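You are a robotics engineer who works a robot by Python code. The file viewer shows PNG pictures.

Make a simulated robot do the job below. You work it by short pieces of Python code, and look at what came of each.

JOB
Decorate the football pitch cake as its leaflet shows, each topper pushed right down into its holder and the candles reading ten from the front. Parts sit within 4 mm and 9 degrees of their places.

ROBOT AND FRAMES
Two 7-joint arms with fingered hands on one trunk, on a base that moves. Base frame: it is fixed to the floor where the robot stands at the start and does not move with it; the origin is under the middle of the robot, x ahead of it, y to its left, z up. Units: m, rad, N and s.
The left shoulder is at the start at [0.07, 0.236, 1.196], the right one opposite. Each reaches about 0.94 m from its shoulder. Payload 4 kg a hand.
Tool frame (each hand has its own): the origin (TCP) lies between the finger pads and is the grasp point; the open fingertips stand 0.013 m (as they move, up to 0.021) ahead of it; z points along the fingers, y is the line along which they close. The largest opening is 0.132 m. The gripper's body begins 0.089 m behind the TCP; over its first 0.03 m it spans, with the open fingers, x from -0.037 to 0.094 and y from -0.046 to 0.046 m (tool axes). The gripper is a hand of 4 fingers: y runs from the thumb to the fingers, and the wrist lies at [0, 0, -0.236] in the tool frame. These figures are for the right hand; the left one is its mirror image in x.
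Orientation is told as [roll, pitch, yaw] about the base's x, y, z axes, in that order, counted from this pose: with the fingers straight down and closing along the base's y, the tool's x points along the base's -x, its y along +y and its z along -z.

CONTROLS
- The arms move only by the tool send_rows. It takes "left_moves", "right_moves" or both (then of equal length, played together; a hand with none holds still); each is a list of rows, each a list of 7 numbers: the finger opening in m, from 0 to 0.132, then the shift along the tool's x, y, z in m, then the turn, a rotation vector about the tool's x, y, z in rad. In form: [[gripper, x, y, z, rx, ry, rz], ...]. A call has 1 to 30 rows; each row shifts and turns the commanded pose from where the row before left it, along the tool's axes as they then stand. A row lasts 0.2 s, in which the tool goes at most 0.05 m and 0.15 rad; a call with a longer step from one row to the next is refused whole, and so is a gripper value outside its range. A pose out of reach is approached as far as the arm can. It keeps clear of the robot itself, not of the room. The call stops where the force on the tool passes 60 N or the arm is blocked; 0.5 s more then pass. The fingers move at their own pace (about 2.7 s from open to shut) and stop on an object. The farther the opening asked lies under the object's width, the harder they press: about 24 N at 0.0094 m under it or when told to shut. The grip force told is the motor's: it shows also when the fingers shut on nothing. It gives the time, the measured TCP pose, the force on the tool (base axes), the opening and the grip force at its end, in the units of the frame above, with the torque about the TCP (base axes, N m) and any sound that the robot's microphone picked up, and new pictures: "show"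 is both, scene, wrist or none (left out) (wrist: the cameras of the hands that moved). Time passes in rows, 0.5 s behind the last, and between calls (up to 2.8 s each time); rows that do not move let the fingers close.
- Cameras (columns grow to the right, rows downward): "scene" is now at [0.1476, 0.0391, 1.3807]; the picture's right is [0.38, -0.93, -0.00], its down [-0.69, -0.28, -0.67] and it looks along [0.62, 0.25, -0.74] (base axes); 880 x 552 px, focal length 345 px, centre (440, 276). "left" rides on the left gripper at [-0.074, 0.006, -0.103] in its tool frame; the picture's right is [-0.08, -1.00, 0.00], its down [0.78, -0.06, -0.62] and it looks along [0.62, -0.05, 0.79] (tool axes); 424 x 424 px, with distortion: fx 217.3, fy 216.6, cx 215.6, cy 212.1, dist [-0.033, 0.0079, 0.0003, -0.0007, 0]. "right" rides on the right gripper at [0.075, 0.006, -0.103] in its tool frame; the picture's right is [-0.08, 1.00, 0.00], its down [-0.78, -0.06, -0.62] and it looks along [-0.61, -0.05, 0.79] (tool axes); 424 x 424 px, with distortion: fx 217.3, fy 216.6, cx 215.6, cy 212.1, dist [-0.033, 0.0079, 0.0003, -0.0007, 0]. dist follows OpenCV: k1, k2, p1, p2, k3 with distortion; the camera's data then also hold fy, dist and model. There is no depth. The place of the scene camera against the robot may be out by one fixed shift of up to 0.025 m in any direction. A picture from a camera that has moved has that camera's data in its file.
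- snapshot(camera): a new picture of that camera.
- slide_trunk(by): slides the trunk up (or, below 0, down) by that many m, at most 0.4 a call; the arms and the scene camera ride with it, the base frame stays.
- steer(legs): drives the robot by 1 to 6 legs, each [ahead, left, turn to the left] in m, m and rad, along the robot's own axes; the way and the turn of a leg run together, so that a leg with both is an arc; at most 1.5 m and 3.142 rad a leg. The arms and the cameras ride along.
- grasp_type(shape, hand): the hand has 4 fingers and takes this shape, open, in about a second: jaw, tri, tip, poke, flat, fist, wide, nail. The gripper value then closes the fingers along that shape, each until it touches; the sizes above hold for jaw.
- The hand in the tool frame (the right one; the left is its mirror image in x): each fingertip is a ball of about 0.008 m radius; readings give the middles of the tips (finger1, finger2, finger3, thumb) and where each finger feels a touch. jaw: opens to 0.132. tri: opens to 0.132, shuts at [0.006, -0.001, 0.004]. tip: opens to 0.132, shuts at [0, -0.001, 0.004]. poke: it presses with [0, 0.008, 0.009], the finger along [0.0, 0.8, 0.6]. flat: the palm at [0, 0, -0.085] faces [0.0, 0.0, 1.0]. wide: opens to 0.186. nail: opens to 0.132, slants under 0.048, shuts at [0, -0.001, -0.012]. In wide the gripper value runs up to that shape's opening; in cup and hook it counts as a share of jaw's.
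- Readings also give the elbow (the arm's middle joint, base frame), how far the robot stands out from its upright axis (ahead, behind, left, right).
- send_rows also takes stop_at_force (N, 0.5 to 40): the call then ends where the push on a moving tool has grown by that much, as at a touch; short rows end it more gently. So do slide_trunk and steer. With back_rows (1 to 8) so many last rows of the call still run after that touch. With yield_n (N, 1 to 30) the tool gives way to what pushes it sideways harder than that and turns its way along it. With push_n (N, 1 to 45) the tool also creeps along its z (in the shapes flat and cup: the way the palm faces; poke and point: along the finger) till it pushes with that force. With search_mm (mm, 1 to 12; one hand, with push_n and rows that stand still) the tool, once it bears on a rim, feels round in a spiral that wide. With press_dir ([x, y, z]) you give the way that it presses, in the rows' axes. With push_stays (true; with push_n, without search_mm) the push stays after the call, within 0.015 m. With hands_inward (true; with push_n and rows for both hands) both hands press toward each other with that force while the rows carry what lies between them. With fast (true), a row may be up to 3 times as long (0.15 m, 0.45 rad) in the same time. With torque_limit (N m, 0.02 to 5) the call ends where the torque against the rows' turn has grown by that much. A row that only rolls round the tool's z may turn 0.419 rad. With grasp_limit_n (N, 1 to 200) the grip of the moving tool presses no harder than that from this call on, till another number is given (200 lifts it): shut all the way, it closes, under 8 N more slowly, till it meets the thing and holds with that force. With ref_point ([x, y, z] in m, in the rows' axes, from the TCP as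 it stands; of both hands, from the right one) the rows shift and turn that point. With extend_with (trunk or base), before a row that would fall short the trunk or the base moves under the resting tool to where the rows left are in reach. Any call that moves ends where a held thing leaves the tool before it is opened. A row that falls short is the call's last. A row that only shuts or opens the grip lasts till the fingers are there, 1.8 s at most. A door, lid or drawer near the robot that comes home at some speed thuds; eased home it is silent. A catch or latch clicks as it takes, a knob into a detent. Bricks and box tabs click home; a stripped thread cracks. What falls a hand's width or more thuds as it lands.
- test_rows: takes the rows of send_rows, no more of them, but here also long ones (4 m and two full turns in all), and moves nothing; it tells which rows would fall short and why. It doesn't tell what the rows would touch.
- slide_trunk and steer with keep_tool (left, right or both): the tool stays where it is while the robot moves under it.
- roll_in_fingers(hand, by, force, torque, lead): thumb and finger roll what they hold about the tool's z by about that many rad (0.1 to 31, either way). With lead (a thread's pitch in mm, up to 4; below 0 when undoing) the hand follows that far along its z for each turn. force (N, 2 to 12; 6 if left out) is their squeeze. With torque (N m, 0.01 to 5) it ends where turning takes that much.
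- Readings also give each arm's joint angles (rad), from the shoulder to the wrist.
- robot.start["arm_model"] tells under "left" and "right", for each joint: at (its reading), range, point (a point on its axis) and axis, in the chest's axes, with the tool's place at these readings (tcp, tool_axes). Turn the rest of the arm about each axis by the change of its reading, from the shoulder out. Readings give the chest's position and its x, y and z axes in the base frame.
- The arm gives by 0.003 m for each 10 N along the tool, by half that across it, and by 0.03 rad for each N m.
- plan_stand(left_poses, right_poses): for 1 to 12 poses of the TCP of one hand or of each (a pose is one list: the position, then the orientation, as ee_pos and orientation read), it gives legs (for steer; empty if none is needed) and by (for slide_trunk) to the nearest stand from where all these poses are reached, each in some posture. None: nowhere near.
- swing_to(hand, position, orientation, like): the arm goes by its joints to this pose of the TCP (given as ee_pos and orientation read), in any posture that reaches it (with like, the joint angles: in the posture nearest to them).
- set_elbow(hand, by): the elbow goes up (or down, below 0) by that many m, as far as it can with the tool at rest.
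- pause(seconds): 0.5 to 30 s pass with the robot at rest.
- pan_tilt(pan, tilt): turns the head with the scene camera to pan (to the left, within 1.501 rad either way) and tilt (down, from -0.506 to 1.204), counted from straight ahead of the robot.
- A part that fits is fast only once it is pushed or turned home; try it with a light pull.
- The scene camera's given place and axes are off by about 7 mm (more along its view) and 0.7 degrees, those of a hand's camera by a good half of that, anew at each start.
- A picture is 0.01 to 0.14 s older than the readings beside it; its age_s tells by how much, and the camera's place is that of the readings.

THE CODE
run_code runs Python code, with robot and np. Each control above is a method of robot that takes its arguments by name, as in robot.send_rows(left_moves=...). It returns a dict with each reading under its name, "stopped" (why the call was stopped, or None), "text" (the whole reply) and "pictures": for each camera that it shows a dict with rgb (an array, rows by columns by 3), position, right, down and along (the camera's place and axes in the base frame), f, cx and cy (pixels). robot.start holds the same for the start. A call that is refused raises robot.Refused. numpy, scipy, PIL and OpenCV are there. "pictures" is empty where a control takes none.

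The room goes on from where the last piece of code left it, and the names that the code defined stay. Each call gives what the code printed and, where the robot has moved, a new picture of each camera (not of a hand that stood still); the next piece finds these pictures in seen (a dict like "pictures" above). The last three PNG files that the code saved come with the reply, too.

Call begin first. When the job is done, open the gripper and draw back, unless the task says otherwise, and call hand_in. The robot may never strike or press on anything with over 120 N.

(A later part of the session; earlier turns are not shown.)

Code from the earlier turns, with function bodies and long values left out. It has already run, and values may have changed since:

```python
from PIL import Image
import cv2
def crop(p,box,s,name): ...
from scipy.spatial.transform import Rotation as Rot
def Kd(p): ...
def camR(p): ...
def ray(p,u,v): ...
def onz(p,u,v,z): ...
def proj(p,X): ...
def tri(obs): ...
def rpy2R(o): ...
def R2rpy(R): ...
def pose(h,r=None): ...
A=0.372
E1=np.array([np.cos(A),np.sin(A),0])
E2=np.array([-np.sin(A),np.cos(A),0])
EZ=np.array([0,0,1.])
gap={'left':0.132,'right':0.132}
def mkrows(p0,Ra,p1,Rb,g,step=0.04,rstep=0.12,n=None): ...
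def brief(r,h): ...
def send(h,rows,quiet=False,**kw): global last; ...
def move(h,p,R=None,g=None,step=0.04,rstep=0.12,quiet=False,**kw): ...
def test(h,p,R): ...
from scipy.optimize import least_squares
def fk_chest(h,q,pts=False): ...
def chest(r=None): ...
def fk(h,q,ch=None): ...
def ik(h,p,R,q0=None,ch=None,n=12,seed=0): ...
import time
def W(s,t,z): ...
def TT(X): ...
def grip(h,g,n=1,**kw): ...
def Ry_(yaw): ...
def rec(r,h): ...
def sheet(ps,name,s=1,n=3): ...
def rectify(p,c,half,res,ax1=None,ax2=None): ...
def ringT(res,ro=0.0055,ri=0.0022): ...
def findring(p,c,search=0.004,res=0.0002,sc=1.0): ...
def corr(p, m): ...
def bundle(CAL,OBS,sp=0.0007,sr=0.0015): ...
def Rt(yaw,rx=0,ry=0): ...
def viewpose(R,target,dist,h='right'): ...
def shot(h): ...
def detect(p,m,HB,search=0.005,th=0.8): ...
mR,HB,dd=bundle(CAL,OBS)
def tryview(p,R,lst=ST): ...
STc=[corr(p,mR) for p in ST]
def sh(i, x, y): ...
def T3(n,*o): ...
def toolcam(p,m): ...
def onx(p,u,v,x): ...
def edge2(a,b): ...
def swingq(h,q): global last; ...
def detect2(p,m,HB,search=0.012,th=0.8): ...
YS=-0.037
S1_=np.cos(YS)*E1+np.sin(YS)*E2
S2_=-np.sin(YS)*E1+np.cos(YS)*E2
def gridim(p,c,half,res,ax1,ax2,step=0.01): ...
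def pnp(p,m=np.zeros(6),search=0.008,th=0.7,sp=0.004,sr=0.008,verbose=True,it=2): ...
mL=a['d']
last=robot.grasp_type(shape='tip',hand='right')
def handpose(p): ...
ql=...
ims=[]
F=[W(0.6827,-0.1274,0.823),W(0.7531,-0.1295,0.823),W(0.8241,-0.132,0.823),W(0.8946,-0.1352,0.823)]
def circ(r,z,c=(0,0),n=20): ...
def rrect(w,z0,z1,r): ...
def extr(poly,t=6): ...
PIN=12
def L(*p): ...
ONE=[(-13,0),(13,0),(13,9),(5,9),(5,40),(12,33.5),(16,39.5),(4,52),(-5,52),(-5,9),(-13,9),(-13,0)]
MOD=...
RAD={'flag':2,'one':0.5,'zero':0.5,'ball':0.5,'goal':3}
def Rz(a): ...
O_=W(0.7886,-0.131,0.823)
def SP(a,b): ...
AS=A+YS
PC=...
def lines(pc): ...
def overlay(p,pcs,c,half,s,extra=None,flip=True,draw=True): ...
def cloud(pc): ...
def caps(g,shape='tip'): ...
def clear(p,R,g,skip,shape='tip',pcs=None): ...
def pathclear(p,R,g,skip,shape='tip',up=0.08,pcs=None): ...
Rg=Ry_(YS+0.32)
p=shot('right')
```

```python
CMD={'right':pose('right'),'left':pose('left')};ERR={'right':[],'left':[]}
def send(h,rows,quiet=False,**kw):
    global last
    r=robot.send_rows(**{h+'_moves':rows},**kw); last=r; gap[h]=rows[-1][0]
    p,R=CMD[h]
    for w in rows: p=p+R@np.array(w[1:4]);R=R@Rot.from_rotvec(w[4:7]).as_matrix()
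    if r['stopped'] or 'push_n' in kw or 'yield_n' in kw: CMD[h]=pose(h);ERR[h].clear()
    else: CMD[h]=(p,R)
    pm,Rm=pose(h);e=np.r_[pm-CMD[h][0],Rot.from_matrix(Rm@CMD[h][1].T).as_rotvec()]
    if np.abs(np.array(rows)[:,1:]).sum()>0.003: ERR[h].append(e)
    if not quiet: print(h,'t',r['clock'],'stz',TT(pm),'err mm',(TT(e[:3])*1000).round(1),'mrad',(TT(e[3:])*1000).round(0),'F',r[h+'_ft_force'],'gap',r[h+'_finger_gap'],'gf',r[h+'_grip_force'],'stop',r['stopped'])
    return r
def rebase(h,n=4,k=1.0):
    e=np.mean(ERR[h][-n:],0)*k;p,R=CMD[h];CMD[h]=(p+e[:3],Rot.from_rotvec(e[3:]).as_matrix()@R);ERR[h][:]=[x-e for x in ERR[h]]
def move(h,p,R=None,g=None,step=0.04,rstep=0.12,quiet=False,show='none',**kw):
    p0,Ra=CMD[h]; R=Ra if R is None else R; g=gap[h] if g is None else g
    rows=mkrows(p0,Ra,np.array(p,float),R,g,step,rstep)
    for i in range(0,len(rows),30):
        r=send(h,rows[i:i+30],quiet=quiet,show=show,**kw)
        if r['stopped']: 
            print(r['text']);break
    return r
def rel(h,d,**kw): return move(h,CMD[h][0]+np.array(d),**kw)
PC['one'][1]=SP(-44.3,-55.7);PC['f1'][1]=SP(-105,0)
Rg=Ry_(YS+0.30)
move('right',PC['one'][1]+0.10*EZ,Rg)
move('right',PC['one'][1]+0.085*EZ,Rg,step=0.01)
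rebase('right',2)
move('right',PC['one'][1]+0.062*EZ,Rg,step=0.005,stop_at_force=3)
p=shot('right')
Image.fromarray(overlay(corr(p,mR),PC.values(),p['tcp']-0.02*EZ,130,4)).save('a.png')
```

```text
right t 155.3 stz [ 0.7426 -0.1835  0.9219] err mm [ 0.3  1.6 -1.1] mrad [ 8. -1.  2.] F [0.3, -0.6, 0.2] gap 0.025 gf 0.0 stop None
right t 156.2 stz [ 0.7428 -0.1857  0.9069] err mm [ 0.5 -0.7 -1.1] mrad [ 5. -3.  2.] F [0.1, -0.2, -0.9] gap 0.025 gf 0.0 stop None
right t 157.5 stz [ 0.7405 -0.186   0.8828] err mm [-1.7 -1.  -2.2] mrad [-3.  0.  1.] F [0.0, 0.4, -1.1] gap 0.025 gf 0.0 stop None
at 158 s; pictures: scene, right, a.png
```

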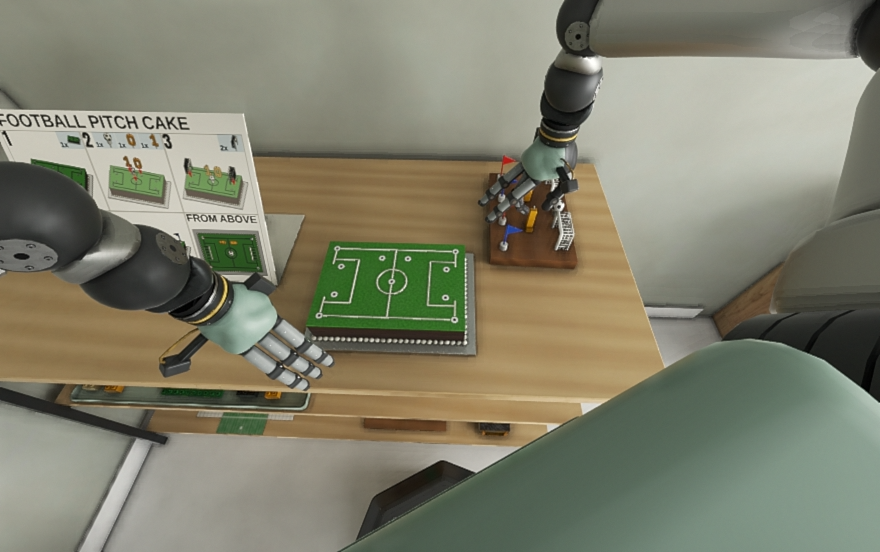

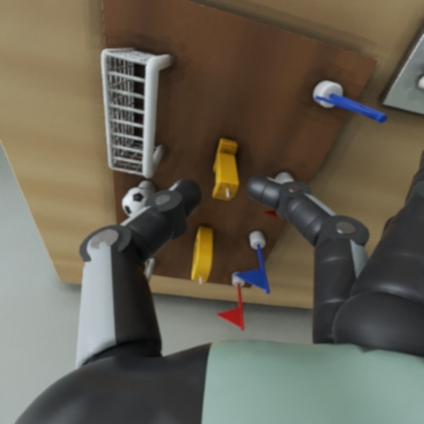

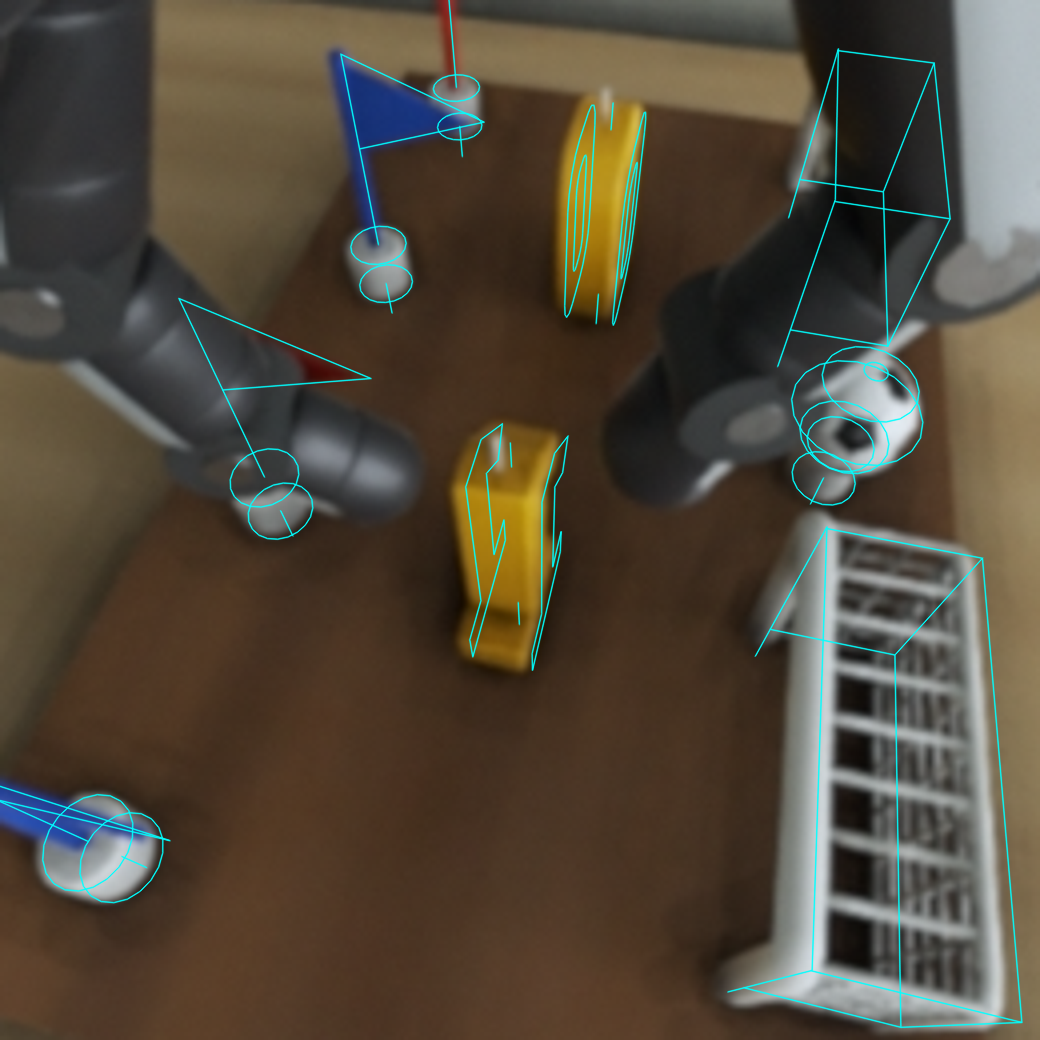

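```python
from scipy.ndimage import map_coordinates,gaussian_filter
def cyl(a,b,r,n=24,r2=None):
    a=np.array(a,float);b=np.array(b,float);d=(b-a)/np.linalg.norm(b-a);u=np.cross(d,[0.3,0.5,0.81]);u/=np.linalg.norm(u);v=np.cross(d,u)
    t=np.linspace(0,2*np.pi,n,endpoint=False);c=np.cos(t)[:,None]*u+np.sin(t)[:,None]*v
    return np.vstack([a+r*c,b+(r if r2 is None else r2)*c])
def sph(c,r,n=600):
    i=np.arange(n)+.5;ph=np.arccos(1-2*i/n);th=np.pi*(1+5**.5)*i
    return np.array(c)+r*np.c_[np.cos(th)*np.sin(ph),np.sin(th)*np.sin(ph),np.cos(ph)]
def prism(poly,t=6): return np.vstack(extr(poly,t))
def mkparts():
    ro,ri=rrect(16,0,52,11),rrect(6,10.5,42,4.5);pin=lambda y=0:cyl((0,y,0),(0,y,-PIN),PINR)
    return {'flag':[cyl((0,0,0),(0,0,14),7),cyl((0,0,14),(0,0,68),2),prism([(0,44),(30,56),(0,68)],0.6),pin()],
     'one':[prism([(-13,0),(13,0),(13,9),(-13,9)]),prism([(-5,9),(5,9),(5,52),(-5,52)]),prism([(0,44.5),(12,33.5),(16,39.5),(4,52),(0,52)]),pin()],
     'zero':[prism([ro[i],ro[i+1],ri[i+1],ri[i]]) for i in range(len(ro)-1)]+[pin()],
     'ball':[sph((0,0,26),13),cyl((0,0,0),(0,0,15),7),pin()],
     'goal':[cyl((0,-30,0),(0,-30,45.5),3),cyl((0,30,0),(0,30,45.5),3),np.vstack([sph((0,-30,45.5),3,80),sph((0,30,45.5),3,80)]),
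             np.array([(x,y,z) for x in(0,24.5) for y in(-30.5,30.5) for z in(2,45.5)],float),pin(-30),pin(30)]}
PINR=2;PARTS=mkparts()
def contour(p,pc,nopin=False,ds=1.2):
    parts=PARTS[pc[0]]
    if nopin: parts=parts[:-2] if pc[0]=='goal' else parts[:-1]
    Hs=[];S=[]
    for V in parts:
        uv=proj(p,pc[1]+V/1000@pc[2].T);idx=cv2.convexHull(uv.astype(np.float32),returnPoints=False).ravel();Hs.append(uv[idx].astype(np.float32));cen=uv[idx].mean(0)
        P=uv[idx];Q=np.roll(P,-1,0);Ls=np.linalg.norm(Q-P,axis=1);cum=np.r_[0,np.cumsum(Ls)]
        for s in np.arange(ds/2,cum[-1],ds):
            j=np.searchsorted(cum,s)-1;f=(s-cum[j])/Ls[j];n=np.array([Q[j,1]-P[j,1],P[j,0]-Q[j,0]])/Ls[j]
            if n@(P[j]-cen)<0:n=-n
            S.append((len(Hs)-1,V[idx[j]]*(1-f)+V[idx[(j+1)%len(idx)]]*f,P[j]*(1-f)+Q[j]*f,n))
    keep=[s for s in S if all(cv2.pointPolygonTest(H,tuple(map(float,s[2]+o*s[3])),False)<0 for o in(0.3,1.5) for i,H in enumerate(Hs) if i!=s[0])]
    return np.array([s[1] for s in keep]),np.array([s[3] for s in keep]),np.array([s[0] for s in keep])
def occluded(p,X,hand,marg=0.0015):
    if hand is None: return np.zeros(len(X),bool)
    tp,R,g=hand[:3];o=(p['position']-tp)@R;Y=(X-tp)@R;out=np.zeros(len(X),bool)
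    for a,b,r in caps(g,hand[3] if len(hand)>3 else 'tip')[:-2]:
        for t in np.linspace(0,1,int(np.linalg.norm(b-a)/0.003)+2):
            c=a+t*(b-a);d=Y-o;u=np.clip(((c-o)@d.T)/(d*d).sum(1),0,1)
            out|=np.linalg.norm(o+u[:,None]*d-c,axis=1)<r+marg
    return out
def edges(p,uv,n,rng):
    if 'g' not in p: p['g']=[gaussian_filter(p['rgb'][...,c].astype(float),0.5) for c in range(3)]
    s=np.arange(-rng-0.5,rng+0.51,0.1);P=uv[:,None]+s[None,:,None]*n[:,None]
    I=np.stack([map_coordinates(g,[P[...,1],P[...,0]],order=3,mode='nearest') for g in p['g']],-1)
    G=np.linalg.norm(I[:,10:]-I[:,:-10],axis=2);sc=s[5:-5];j=(G*np.exp(-0.5*(sc/(1.2*rng))**2)).argmax(1)
    for _ in range(8):
        a=np.arange(len(j));jl=np.clip(j-1,0,len(sc)-1);jr=np.clip(j+1,0,len(sc)-1)
        j=np.where(G[a,jl]>G[a,j],jl,np.where(G[a,jr]>G[a,j],jr,j))
    g=G[np.arange(len(j)),j];ok=(j>0)&(j<len(sc)-1)&(g>5)&(uv.min(1)>4)&(uv[:,0]<p['rgb'].shape[1]-4)&(uv[:,1]<p['rgb'].shape[0]-4)
    return uv+sc[j][:,None]*n,np.minimum(g/20,1)*ok
def fit(views,pc,sig=(3,3,1,0.03,0.03,0.2),rngs=(5,3,2,1.5),nopin=False,piv=(0,0,25),verbose=True,w=0.5):
    # views: (picture, hand or None); sig in table axes (mm, rad) about the pivot
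    B=np.array([E1,E2,EZ]).T;piv=np.array(piv)/1000;c0=pc[1]+pc[2]@piv;sg=np.array(sig,float);sg[:3]/=1000
    def mk(x): R=Rot.from_rotvec(B@x[3:6]).as_matrix()@pc[2];return [pc[0],c0+B@x[:3]-R@piv,R]
    x=np.zeros(6+len(views))
    for rng in rngs:
        q=mk(x);D=[]
        for p,hand in views:
            V,n,_=contour(p,q,nopin);X=q[1]+V/1000@q[2].T;m=~occluded(p,X,hand);V,n,X=V[m],n[m],X[m]
            e,wt=edges(p,proj(p,X),n,rng);m=wt>0;D.append((p,V[m],n[m],e[m],wt[m]))
        def rs(x):
            q=mk(x);return [wt*(((proj(p,q[1]+V/1000@q[2].T)-e)*n).sum(1)+x[6+i]) for i,(p,V,n,e,wt) in enumerate(D)]
        c=max(0.35,rng/5)
        def f(x):
            r=np.concatenate(rs(x));r=np.sign(r)*c*np.sqrt(np.log1p((r/c)**2))
            return np.r_[r/w,x[:6]/sg,x[6:]/0.2]
        s=least_squares(f,x,x_scale=np.r_[[1e-3]*3,[0.02]*3,[1]*len(views)]);x=s.x
    sd=np.sqrt(np.diag(np.linalg.inv(s.jac.T@s.jac)))
    if verbose: print(pc[0],'n',[len(d[1]) for d in D],'medres',[round(float(np.median(np.abs(r))),2) for r in rs(x)],'shift',(x[:3]*1000).round(2),'rot deg',np.degrees(x[3:6]).round(1),'sd',(sd[:3]*1000).round(2),np.degrees(sd[3:6]).round(1),'bias',x[6:].round(2))
    return mk(x)
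def over2(p,pcs,c,half,s,extra=None,nopin=False,flip=True):
    im=overlay(p,[],c,half,s,extra,flip=False);u,v=proj(p,c)[0];x0,y0=int(u-half),int(v-half)
    for pc in pcs:
        V,n,_=contour(p,pc,nopin,ds=max(1.5,9/s))
        for a in (proj(p,pc[1]+V/1000@pc[2].T)-[x0,y0]+.5)*s-.5: cv2.circle(im,(int(a[0]*16),int(a[1]*16)),14,(0,255,255),-1,cv2.LINE_AA,4)
    return np.ascontiguousarray(im[::-1,::-1]) if flip else im
pc_=corr(p,mR);hd=(p['tcp'],p['R'],0.025)
t0=time.time()
fs={k:fit([(pc_,hd)],PC[k],nopin=True) for k in('one','zero','f1','f3','f4','ball','gN')};print(time.time()-t0)
Image.fromarray(over2(pc_,fs.values(),p['tcp']-0.02*EZ,130,4,nopin=True)).save('a.png')
```

```text
one n [134] medres [0.22] shift [-0.47  1.7   0.36] rot deg [-0.2 -0.5 -0. ] sd [0.44 0.14 0.82] [0.2 0.4 0.5] bias [0.42]
zero n [158] medres [0.16] shift [ 2.46  1.6  -0.16] rot deg [-0.7 -1.6 -1.6] sd [0.9  0.12 0.77] [0.2 1.  0.4] bias [0.32]
flag n [159] medres [0.14] shift [-0.08  1.23 -0.08] rot deg [ 0.2 -0.1  0.7] sd [0.08 0.51 0.89] [0.3 0.1 0.3] bias [-0.13]
flag n [155] medres [0.19] shift [ 0.83  1.   -0.54] rot deg [ 0.4 -1.1 -3.5] sd [0.86 0.4  0.79] [0.2 0.5 0.9] bias [-0.09]
flag n [135] medres [0.23] shift [ 0.95  1.52 -1.  ] rot deg [ 0.1 -0.8 -3.6] sd [1.26 0.4  0.79] [0.3 0.7 1.5] bias [-0.46]
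ball n [52] medres [0.18] shift [ 0.29  1.29 -0.12] rot deg [-1.2 -2.  -1. ] sd [0.72 0.38 0.93] [0.7 0.7 7.5] bias [0.04]
goal n [209] medres [0.15] shift [-0.16  1.4   0.54] rot deg [-4.9 -0.4 -0.2] sd [0.13 0.16 0.44] [0.3 0.2 0.1] bias [-0.16]
2.919511318206787
at 158 s; pictures: a.png
```

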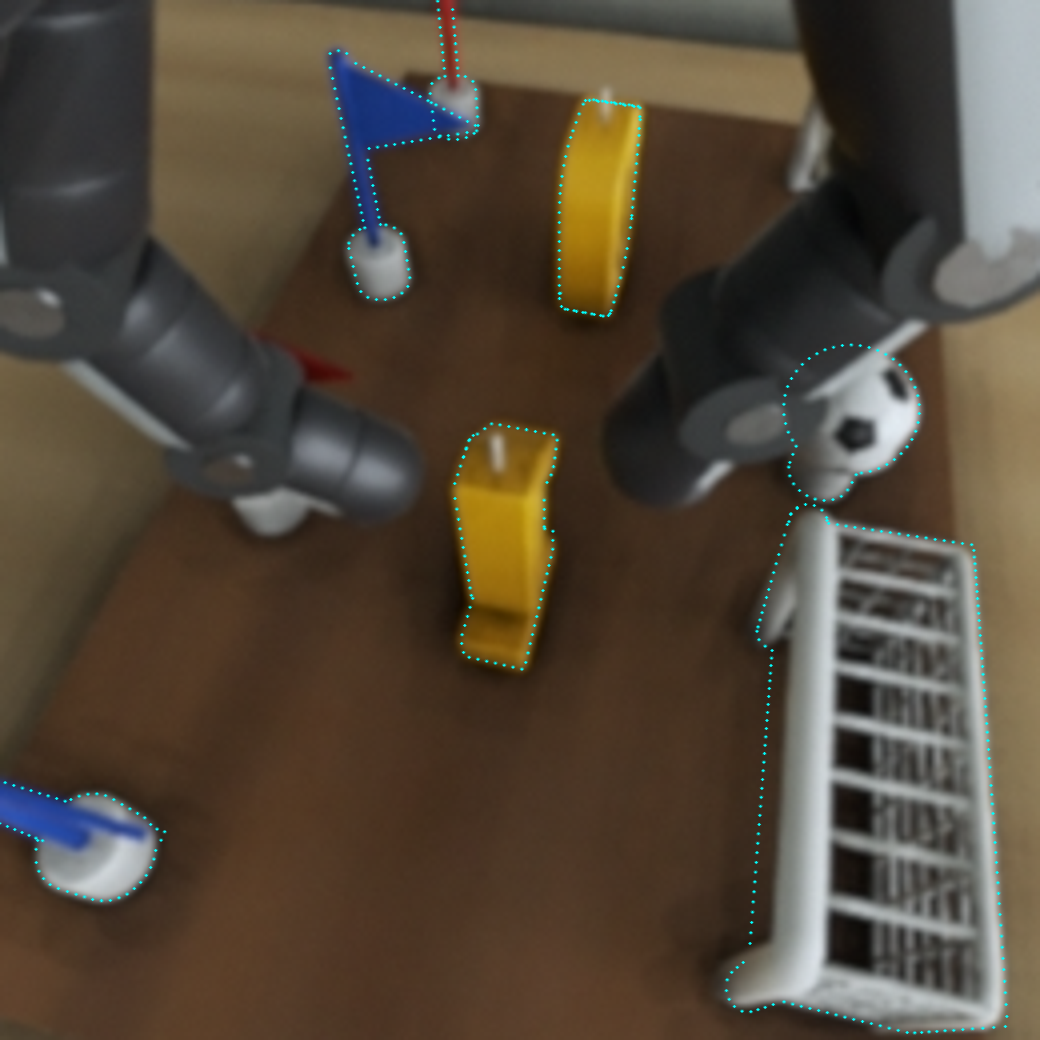

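```python
def look(nm,sig=(3,3,1,0.02,0.02,0.1),save=True,pc=None,nopin=True):
    p=shot('right');q=corr(p,mR);hd=(p['tcp'],p['R'],last['right_finger_gap'],last['right_shape'])
    f=fit([(q,hd)],pc or PC[nm],sig=sig,nopin=nopin)
    loc=[f[0],p['R'].T@(f[1]-p['tcp']),p['R'].T@f[2]]
    print(' in tool: base mm',(loc[1]*1000).round(1),'up',loc[2][:,2].round(3),'yaw deg %.1f'%np.degrees(np.arctan2(loc[2][1,0],loc[2][0,0])))
    if save: Image.fromarray(over2(q,[f],p['tcp']-0.005*EZ,110,4,nopin=nopin)).save('a.png')
    return f,loc,p
d=fs['one'][1]+0.0345*EZ-p['tcp'];print(TT(d)*1000)
rel('right',[d[0],d[1],-0.004],step=0.003)
rel('right',[0,0,d[2]+0.004],step=0.005,stop_at_force=3)
f,loc,p=look('one')
```

```text
[  1.5333   2.4642 -25.3364]
right t 158.9 stz [ 0.7453 -0.183   0.8805] err mm [ 1.5 -0.4 -0.5] mrad [-3. -1.  1.] F [-0.2, 1.7, 0.7] gap 0.025 gf 0.0 stop None
right t 160.4 stz [ 0.7441 -0.1845  0.8609] err mm [ 0.3 -1.9  1.2] mrad [-3.  0.  1.] F [0.3, -0.1, 0.1] gap 0.025 gf 0.1 stop None
one n [161] medres [0.22] shift [0.29 1.45 0.85] rot deg [-0.3  0.2 -0.3] sd [0.43 0.13 0.67] [0.2 0.4 0.5] bias [0.56]
 in tool: base mm [ 1.7  0.6 36.1] up [-0.005  0.001 -1.   ] yaw deg -162.4
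at 161 s; pictures: scene, right, a.png
```

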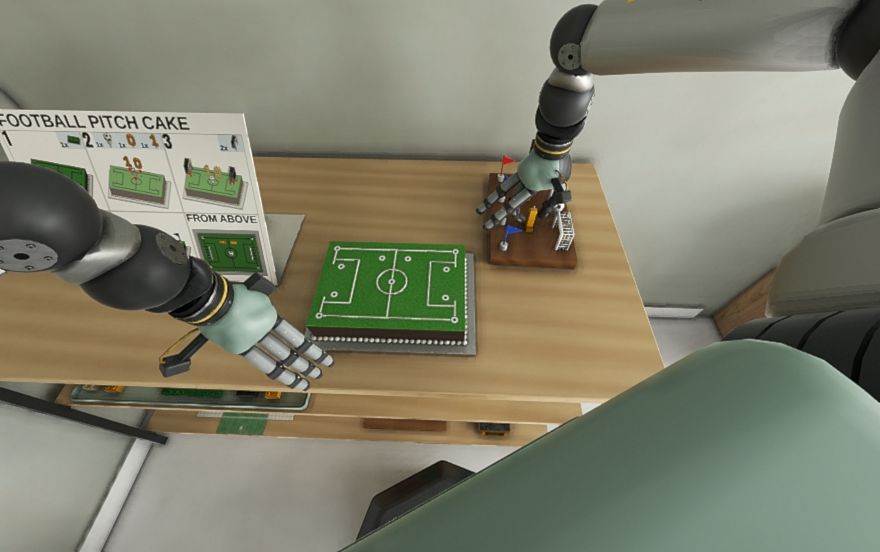

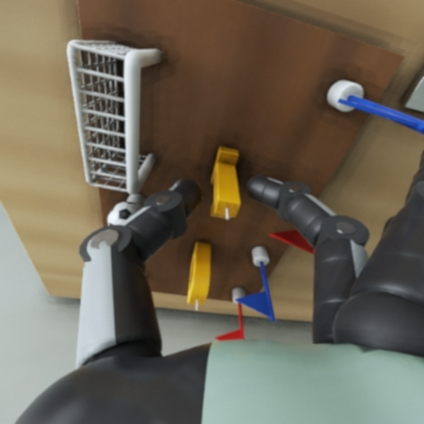

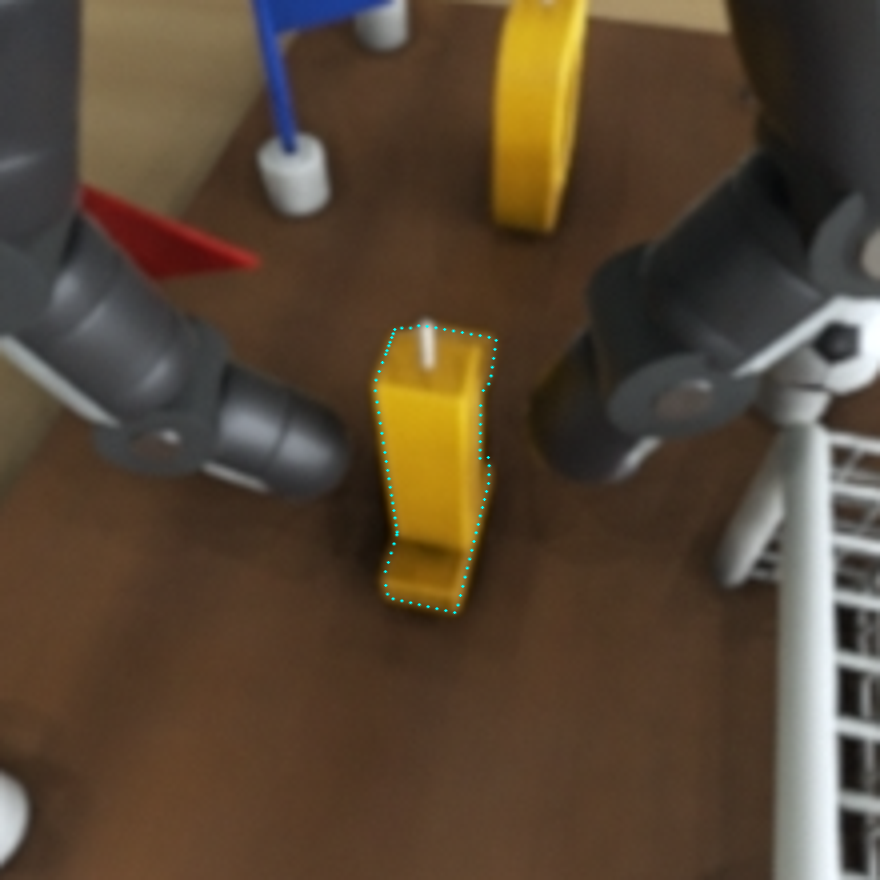

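```python
for dy in(0.15,0.2): print(dy,clear(PC['one'][1]+0.034*EZ,Ry_(YS+dy),0.018,['one']),clear(PC['one'][1]+0.049*EZ,Ry_(YS+dy),0.012,['one']))
def trel(h,d,**kw): return rel(h,CMD[h][1]@np.array(d),**kw)
trel('right',[0.0014,0.0005,0.002],g=0.019)
move('right',CMD['right'][0],Ry_(YS+0.2),rstep=0.03)
f,loc,p=look('one')
```

```text
0.15 {'f2': 2.9, 'gN': 5.3} {'f2': 2.0}
0.2 {'f1': 14.9, 'f2': 4.7, 'gN': 5.8} {'f2': 3.6}
right t 161.6 stz [ 0.7424 -0.1843  0.8586] err mm [ 0.1 -1.8  0.9] mrad [-3. -1.  1.] F [-0.1, 0.4, -0.1] gap 0.0218 gf 1.8 stop None
right t 162.9 stz [ 0.7419 -0.1839  0.8581] err mm [-0.4 -1.5  0.4] mrad [-1.  1.  3.] F [0.1, 0.1, -0.8] gap 0.0196 gf 0.0 stop None
one n [187] medres [0.12] shift [-0.56  0.68  0.17] rot deg [-0.2 -1.3  6.2] sd [0.46 0.08 0.66] [0.1 0.4 0.4] bias [0.7]
 in tool: base mm [-0.4 -0.7 34.9] up [ 0.025  0.005 -1.   ] yaw deg -174.5
at 163 s; pictures: scene, right, a.png
```

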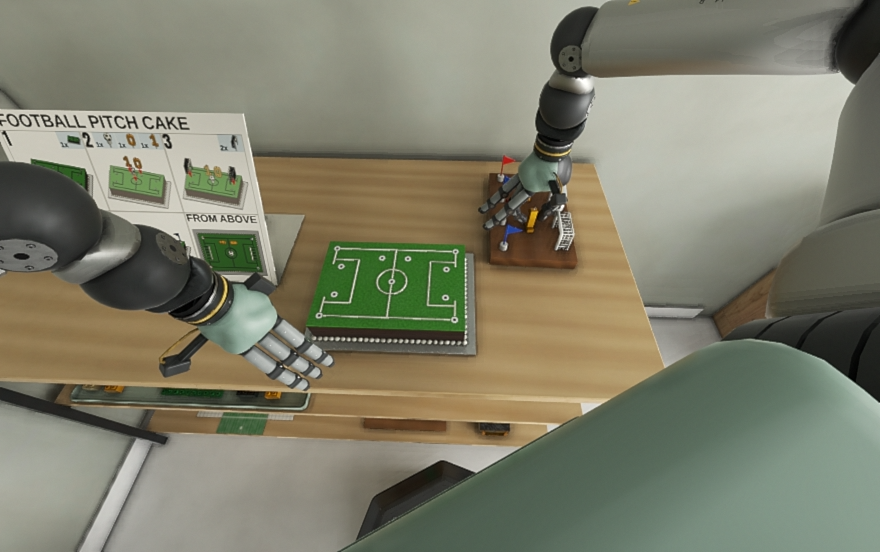

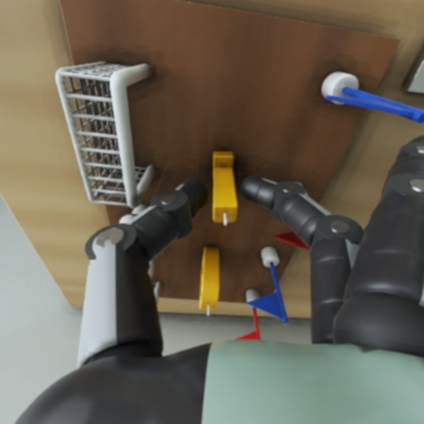

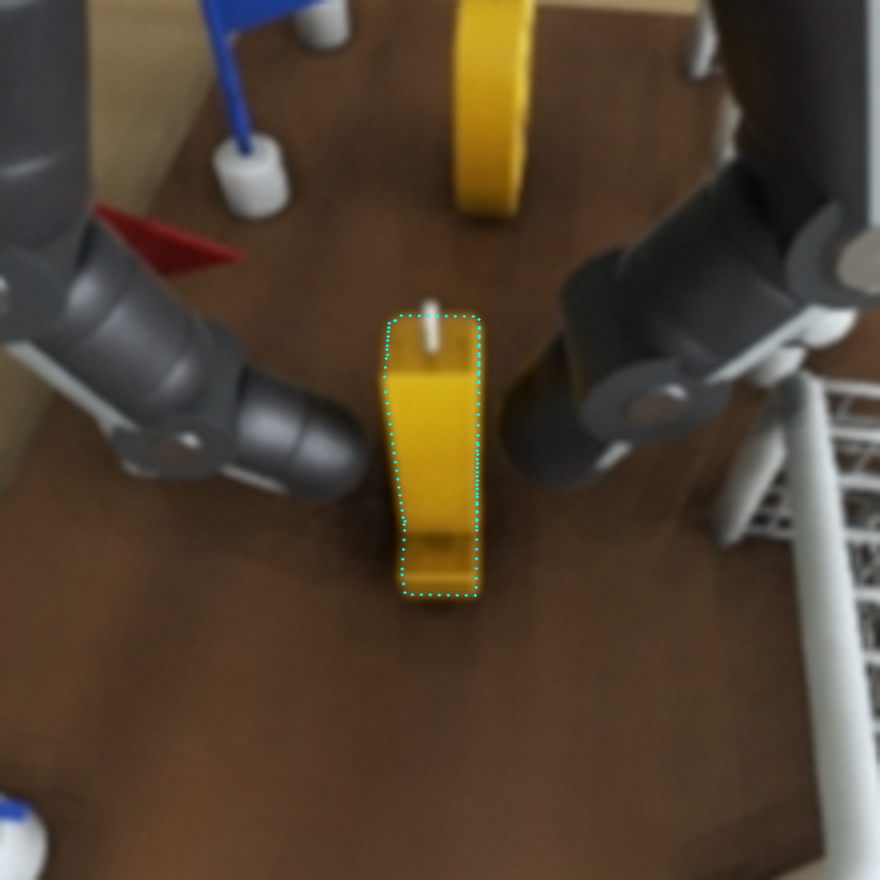

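```python
print(last['text'])
q=corr(p,mR)
fs={k:fit([(q,(p['tcp'],p['R'],0.02))],PC[k],nopin=True) for k in('f1','f2','f3','zero')}
crop(seen['scene'],(460,130,600,280),7,'a.png')
```

```text
clock: 163.3
left_ee_pos: [0.3397, 0.3692, 0.884]
left_orientation: [-0.001, 0.251, 2.723]
left_ft_force: [-0.1, -0.3, 0.0]
left_mean force: [-0.25, 0.1, 0.24]
left_wrist_torque: [0.0, 0.0, 0.0]
left_finger_gap: 0.132
left_grip_force: 0.0
left_shape: jaw
left_fingertips: [[-0.0231, 0.0736, 0.0048], [0.0003, 0.0744, 0.0047], [0.0234, 0.073, 0.0047], [0.0009, -0.0759, 0.0042]]
left_joint angles: [1.901, 0.588, -1.988, 2.185, -0.988, 0.016, 0.3]
left_elbow: [0.0367, 0.5398, 1.2796]
right_ee_pos: [0.7579, 0.0985, 0.8581]
right_orientation: [-0.001, 0.003, 0.538]
right_ft_force: [0.0, -0.2, 0.4]
right_mean force: [0.15, -0.17, -0.16]
right_wrist_torque: [-0.02, 0.02, -0.02]
right_finger_gap: 0.0196
right_grip_force: 0.1
right_shape: tip
right_fingertips: [[0.023, 0.0972, -0.0083], [0.0001, 0.0174, 0.0062], [-0.0234, 0.0968, -0.008], [0.0003, -0.0188, 0.0034]]
right_joint angles: [1.991, 1.068, -2.234, 1.702, -1.258, 0.159, 0.908]
right_elbow: [0.6624, -0.162, 1.2542]
right joints allow a turn about the tool's z of: [2.094, -3.84]
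trunk travel left (down, up): [-0.675, 0.265]
robot x, y, heading: [0.1016, -0.0049, 0.846]
stands out: [0.57, 0.288, 0.479, 0.609]
chest position: [0.1053, 0.0001, 1.1944]
chest axes: [[0.6581, 0.7529, -0.0034], [-0.7529, 0.6581, 0.001], [0.003, 0.0019, 1.0]]
head pan, tilt: [-0.449, 0.951]
flag n [201] medres [0.1] shift [ 0.26  1.13 -0.03] rot deg [-0.2 -0.1  0.3] sd [0.08 0.38 0.73] [0.2 0.1 0.2] bias [-0.28]
flag n [45] medres [0.27] shift [1.24 2.77 0.2 ] rot deg [-1.6  0.4 -7.3] sd [0.69 0.75 0.94] [0.8 0.6 1.1] bias [-0.03]
flag n [175] medres [0.16] shift [ 1.58  0.99 -0.79] rot deg [ 0.1 -0.8 -6.3] sd [0.96 0.39 0.7 ] [0.3 0.6 1. ] bias [-0.17]
zero n [181] medres [0.16] shift [ 3.22  1.43 -0.2 ] rot deg [-0.4 -1.8 -1.1] sd [0.92 0.07 0.64] [0.2 1.  0.4] bias [0.45]
at 163 s; pictures: a.png
```

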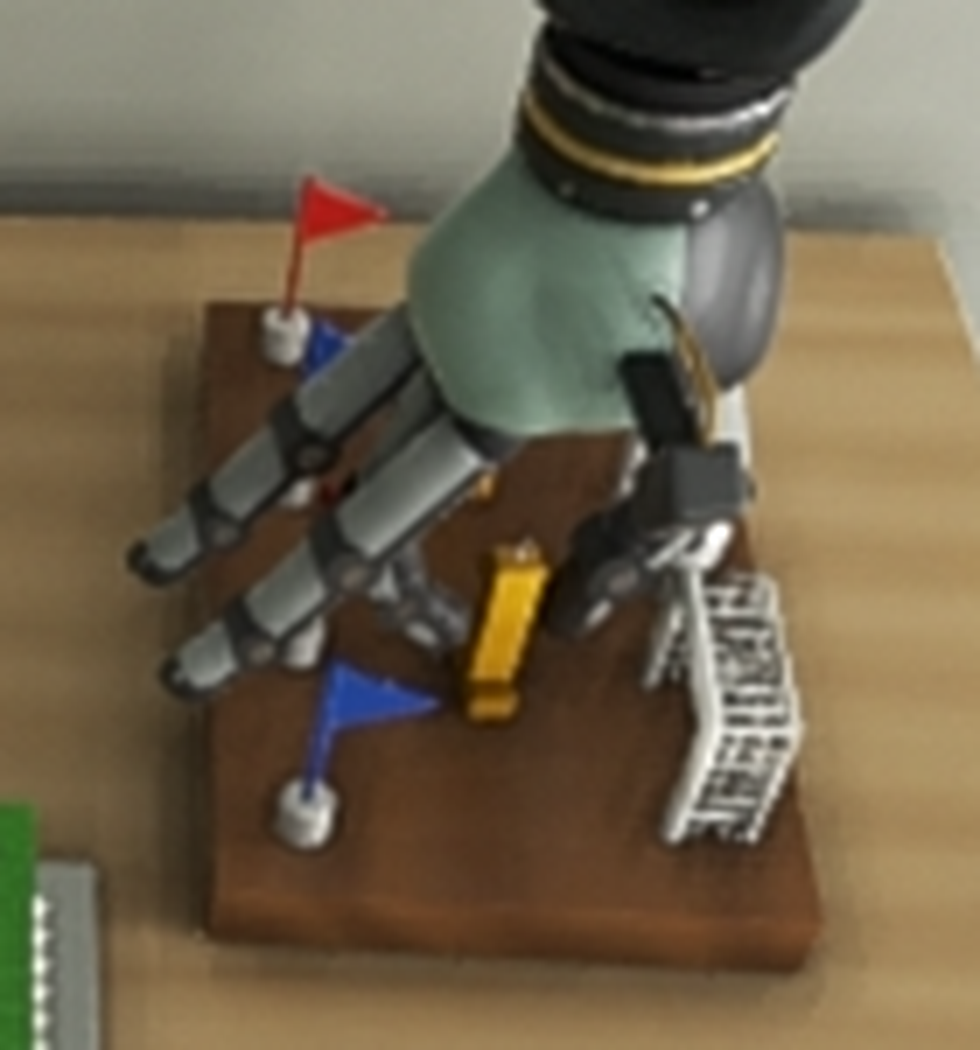

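```python
r=grip('right',0.0,1,grasp_limit_n=15);r=grip('right',0.0,3)
print([l for l in r['text'].split('\n') if 'right' in l and ('touch' in l or 'tips' in l or 'mean' in l)])
f,loc,p=look('one',pc=f)
for i in range(2): r=rel('right',[0,0,0.008],step=0.002)
f,loc,p=look('one',pc=['one',CMD['right'][0]+CMD['right'][1]@loc[1],CMD['right'][1]@loc[2]],sig=(2,2,1.5,0.05,0.05,0.1))
```

```text
right t 164.6 stz [ 0.7418 -0.1836  0.858 ] err mm [-0.5 -1.1  0.3] mrad [-0.  3.  2.] F [0.0, 0.6, -0.2] gap 0.01 gf 15.5 stop None
right t 165.4 stz [ 0.7418 -0.1836  0.858 ] err mm [-0.5 -1.1  0.3] mrad [-2.  4.  1.] F [-1.1, -0.2, 0.1] gap 0.0101 gf 14.8 stop None
['right_mean force: [-0.09, 0.36, 0.23]', 'right_fingertips: [[0.0237, 0.0856, 0.0012], [0.0007, 0.0112, 0.0053], [-0.0233, 0.0844, 0.0003], [-0.0001, -0.0138, 0.0032]]', 'right_touch: [-, [-0.0012, 0.0057, 0.0042], -, [-0.001, -0.0067, 0.0029]]']
one n [150] medres [0.12] shift [0.24 0.05 0.98] rot deg [-0.2 -0.2  2.8] sd [0.49 0.1  0.68] [0.1 0.5 0.6] bias [0.69]
 in tool: base mm [-0.8 -0.9 33.9] up [ 0.029  0.007 -1.   ] yaw deg -177.5
right t 167.2 stz [ 0.742 -0.184  0.866] err mm [-0.3 -1.5  0.3] mrad [0. 5. 3.] F [0.4, -0.1, 0.0] gap 0.0101 gf 14.8 stop None
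right t 168.5 stz [ 0.7427 -0.1833  0.8738] err mm [ 0.4 -0.8  0.1] mrad [0. 3. 3.] F [0.0, 0.4, -0.5] gap 0.0101 gf 14.9 stop None
one n [160] medres [0.15] shift [-0.44 -1.2   1.01] rot deg [-1.1 -1.   2.6] sd [0.59 0.11 0.82] [0.1 0.6 0.6] bias [0.56]
 in tool: base mm [-0.4 -1.5 33. ] up [ 0.045  0.025 -0.999] yaw deg 179.9
at 169 s; pictures: scene, right, a.png
```

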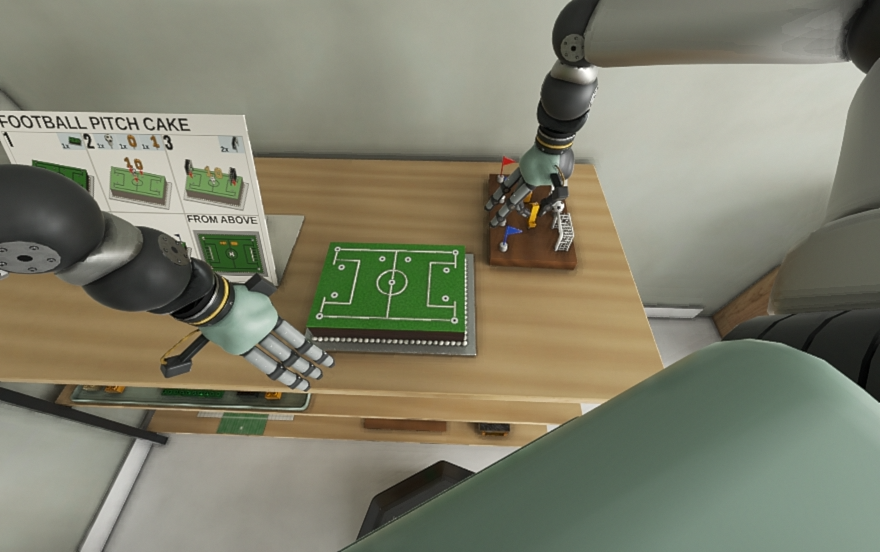

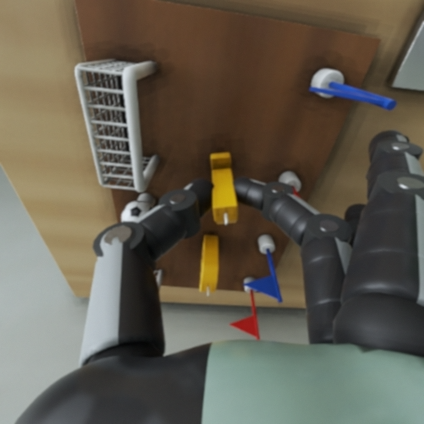

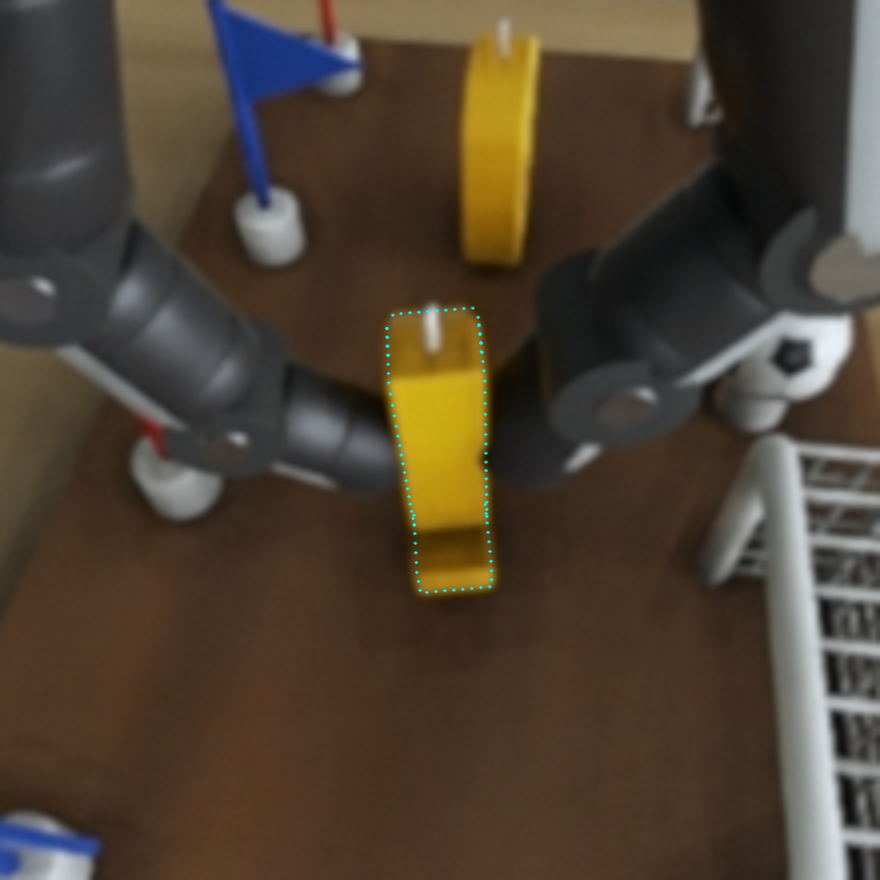

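```python
rel('right',[0,0,0.03],step=0.006);rel('right',[0,0,0.06],step=0.02)
move('right',HB['c1']+0.11*EZ,Ry_(np.pi/2),step=0.025,rstep=0.1)
move('right',HB['c1']+0.062*EZ,step=0.012)
rebase('right',3)
def both(loc,sig=(2,2,2,0.08,0.08,0.1),uselep=True,save=True,rngs=(4,2.5,2,1.5),zoomL=40):
    p=shot('right');g=last['right_finger_gap'];shape=last['right_shape']
    tp,R,q=handpose(p);hd=(tp,R,g,shape);views=[(q,hd)]
    if uselep:
        pl_=robot.snapshot(camera='left')['pictures']['left'];ql=pnp(pl_,mL,verbose=False);views.append((ql,hd))
    f=fit(views,[loc[0],tp+R@loc[1],R@loc[2]],sig=sig,rngs=rngs)
    l2=[f[0],R.T@(f[1]-tp),R.T@f[2]]
    print(' hand vis-read',(TT(tp-p['tcp'])*1000).round(1),' in tool: base',(l2[1]*1000).round(1),'up',l2[2][:,2].round(3),'yaw %.1f'%np.degrees(np.arctan2(l2[2][1,0],l2[2][0,0])))
    print(' world: base',TT(f[1]),'up',TT(f[2][:,2]).round(3),'xdir deg %.1f'%np.degrees(np.arctan2(TT(f[2][:,0])[1],TT(f[2][:,0])[0])))
    if save:
        c=f[1]+0.02*EZ;ims=[over2(q,[f],c,80,4)]
        if uselep: ims.append(over2(ql,[f],c,zoomL,320//zoomL))
        sheet(ims,'a.png',n=len(ims))
        if uselep: Image.fromarray(overlay(ql,[],c,zoomL,12)).save('b.png')
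    return f,l2,dict(tp=tp,R=R,views=views,p=p)
f,loc,inf=both(loc)
```

```text
right t 170.6 stz [ 0.7415 -0.1822  0.903 ] err mm [-0.8  0.3 -0.7] mrad [-1.  2.  1.] F [0.4, -0.1, -0.1] gap 0.0101 gf 14.7 stop None
right t 171.7 stz [ 0.7413 -0.1835  0.9648] err mm [-1.  -1.1  1.1] mrad [-1.  2.  1.] F [-0.4, 0.3, -0.4] gap 0.0101 gf 15.2 stop None
right t 175.1 stz [0.624  0.1072 0.9678] err mm [-2.1  0.6  1.7] mrad [-2.  6. -1.] F [-0.2, 0.0, -0.7] gap 0.0101 gf 15.0 stop None
right t 177.2 stz [0.6256 0.1042 0.9188] err mm [-0.6 -2.3  0.7] mrad [ 0.  6. -2.] F [-0.2, -0.1, -0.4] gap 0.01 gf 14.8 stop None
one n [154, 104] medres [0.21, 0.26] shift [-1.31  1.2  -0.86] rot deg [-0.8 -2.   1.4] sd [0.06 0.1  0.11] [0.3 0.1 0.6] bias [ 0.6  -0.21]
 hand vis-read [0.  1.  0.7]  in tool: base [-1.2 -1.1 33.9] up [ 0.032  0.06  -0.998] yaw 178.4
 world: base [0.6268 0.1066 0.8858] up [-0.055 -0.032  0.998] xdir deg 91.4
at 178 s; pictures: scene, right, a.png, b.png
```

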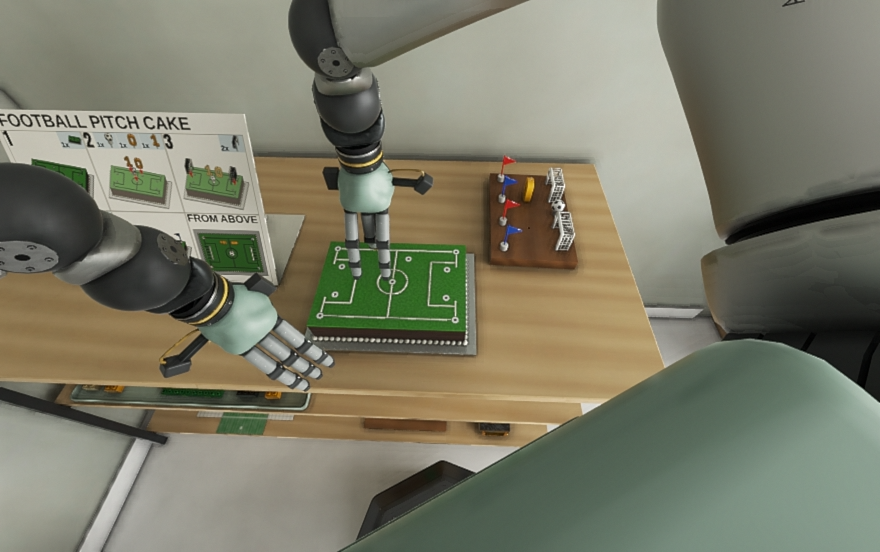

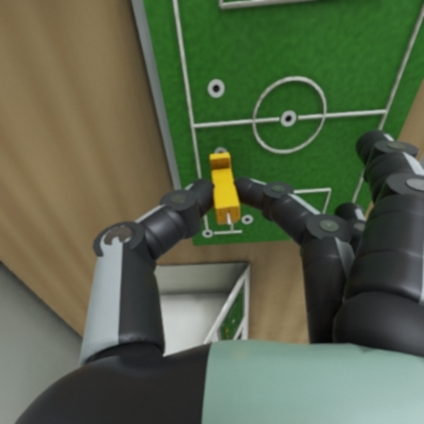

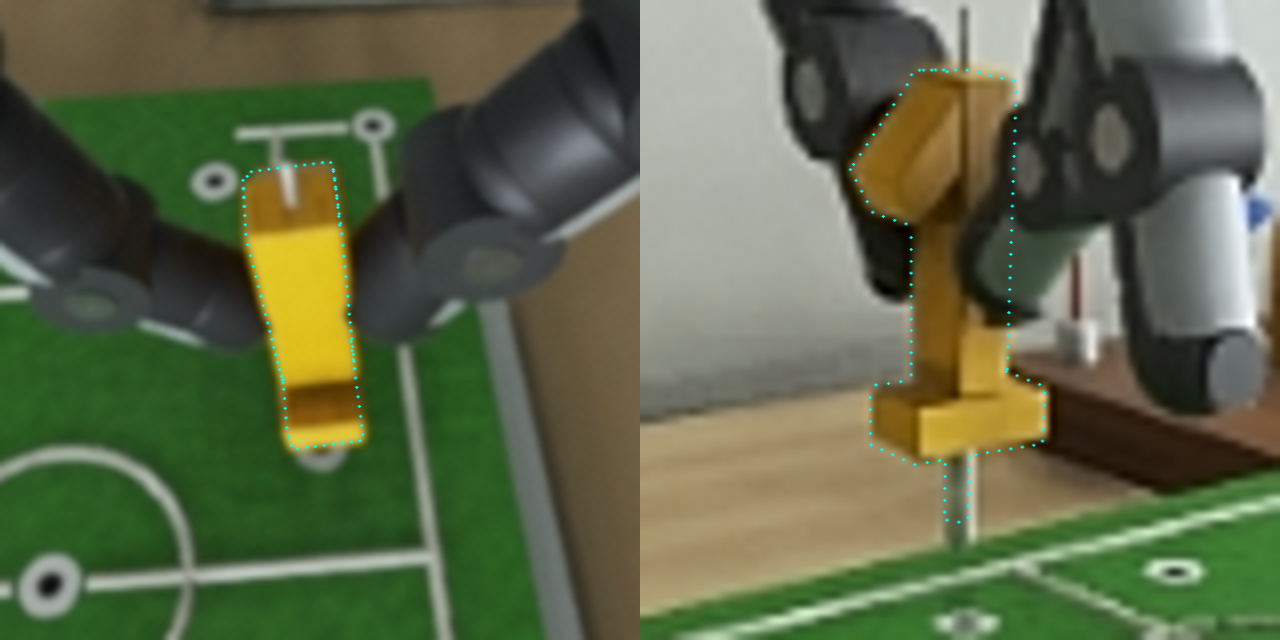

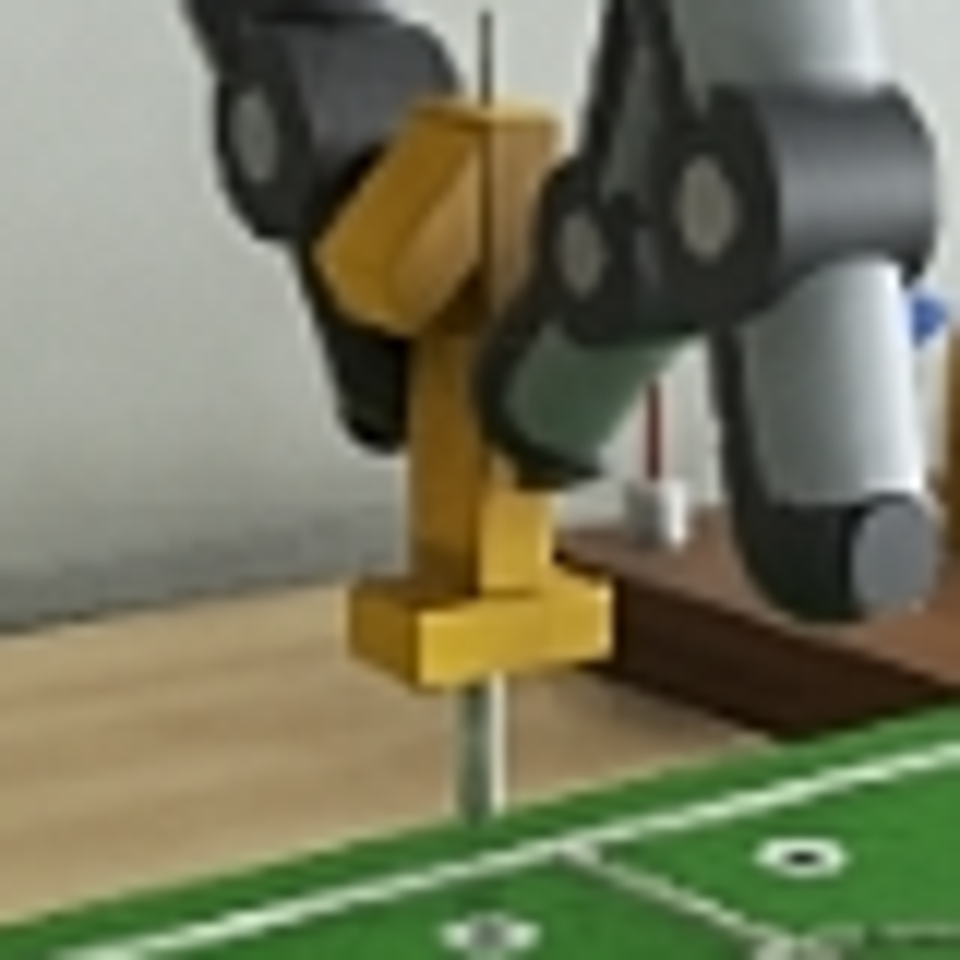

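```python
PIN=16;PINR=2.5;PARTS=mkparts()
AC=A-0.003
TGT={'one':(HB['c1'],Rz(AC+np.pi/2)),'zero':(HB['c0'],Rz(AC+np.pi/2))}
def align(nm,f,inf,h,rot=True,kw={}):
    tb,tR=TGT[nm];tb=tb+h*EZ
    dR=tR@f[2].T if rot else np.eye(3)
    tipf=f[1]-PIN/1000*f[2][:,2];tipt=tb-PIN/1000*EZ
    newtp=tipt+dR@(inf['tp']-tipf);d=newtp-inf['tp']
    print(' move by',(TT(d)*1000).round(1),'rot deg',np.degrees(TT(Rot.from_matrix(dR).as_rotvec())).round(1))
    return move('right',CMD['right'][0]+d,dR@CMD['right'][1],step=0.004,rstep=0.02,**kw)
def report(nm,f):
    tb,tR=TGT[nm];tip=f[1]-PIN/1000*f[2][:,2]
    print(' >> tip-hole',(TT(tip-tb)*1000).round(1),'base-hole',(TT(f[1]-tb)*1000).round(1),'rot err deg',np.degrees(TT(Rot.from_matrix(f[2]@tR.T).as_rotvec())).round(1))
f,loc,inf=both(loc,save=False);report('one',f)
align('one',f,inf,0.021)
f,loc,inf=both(loc);report('one',f)
```

```text
one n [154, 110] medres [0.19, 0.3] shift [-0.03 -0.08  0.14] rot deg [ 0.  -0.   0.3] sd [0.06 0.1  0.11] [0.3 0.1 0.6] bias [ 0.56 -0.31]
 hand vis-read [0.1 1.2 0.5]  in tool: base [-1.1 -1.1 33.7] up [ 0.032  0.06  -0.998] yaw 178.1
 world: base [0.6268 0.1067 0.8858] up [-0.056 -0.032  0.998] xdir deg 91.8
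 >> tip-hole [ 1.5  0.6 13.7] base-hole [ 0.6  0.1 29.7] rot err deg [ 1.8 -3.2  1.9]
 move by [ 1.3  1.  -8.7] rot deg [-1.8  3.2 -1.9]
right t 179.3 stz [0.6284 0.1059 0.9097] err mm [ 2.2 -0.7 -0.9] mrad [-0. -6.  6.] F [-0.2, -0.1, -0.2] gap 0.01 gf 15.2 stop None
one n [159, 102] medres [0.16, 0.33] shift [-0.03 -0.25  0.28] rot deg [-0.4  0.2  0.2] sd [0.06 0.11 0.13] [0.3 0.1 0.5] bias [ 0.57 -0.12]
 hand vis-read [-0.4  1.   0.3]  in tool: base [-0.7 -1.  33.5] up [ 0.025  0.058 -0.998] yaw 178.0
 world: base [0.6271 0.1065 0.8766] up [-0.005  0.006  1.   ] xdir deg 90.4
 >> tip-hole [ 1.  -0.2  4.5] base-hole [ 0.9 -0.1 20.5] rot err deg [-0.4 -0.3  0.6]
at 180 s; pictures: scene, right, a.png, b.png
```

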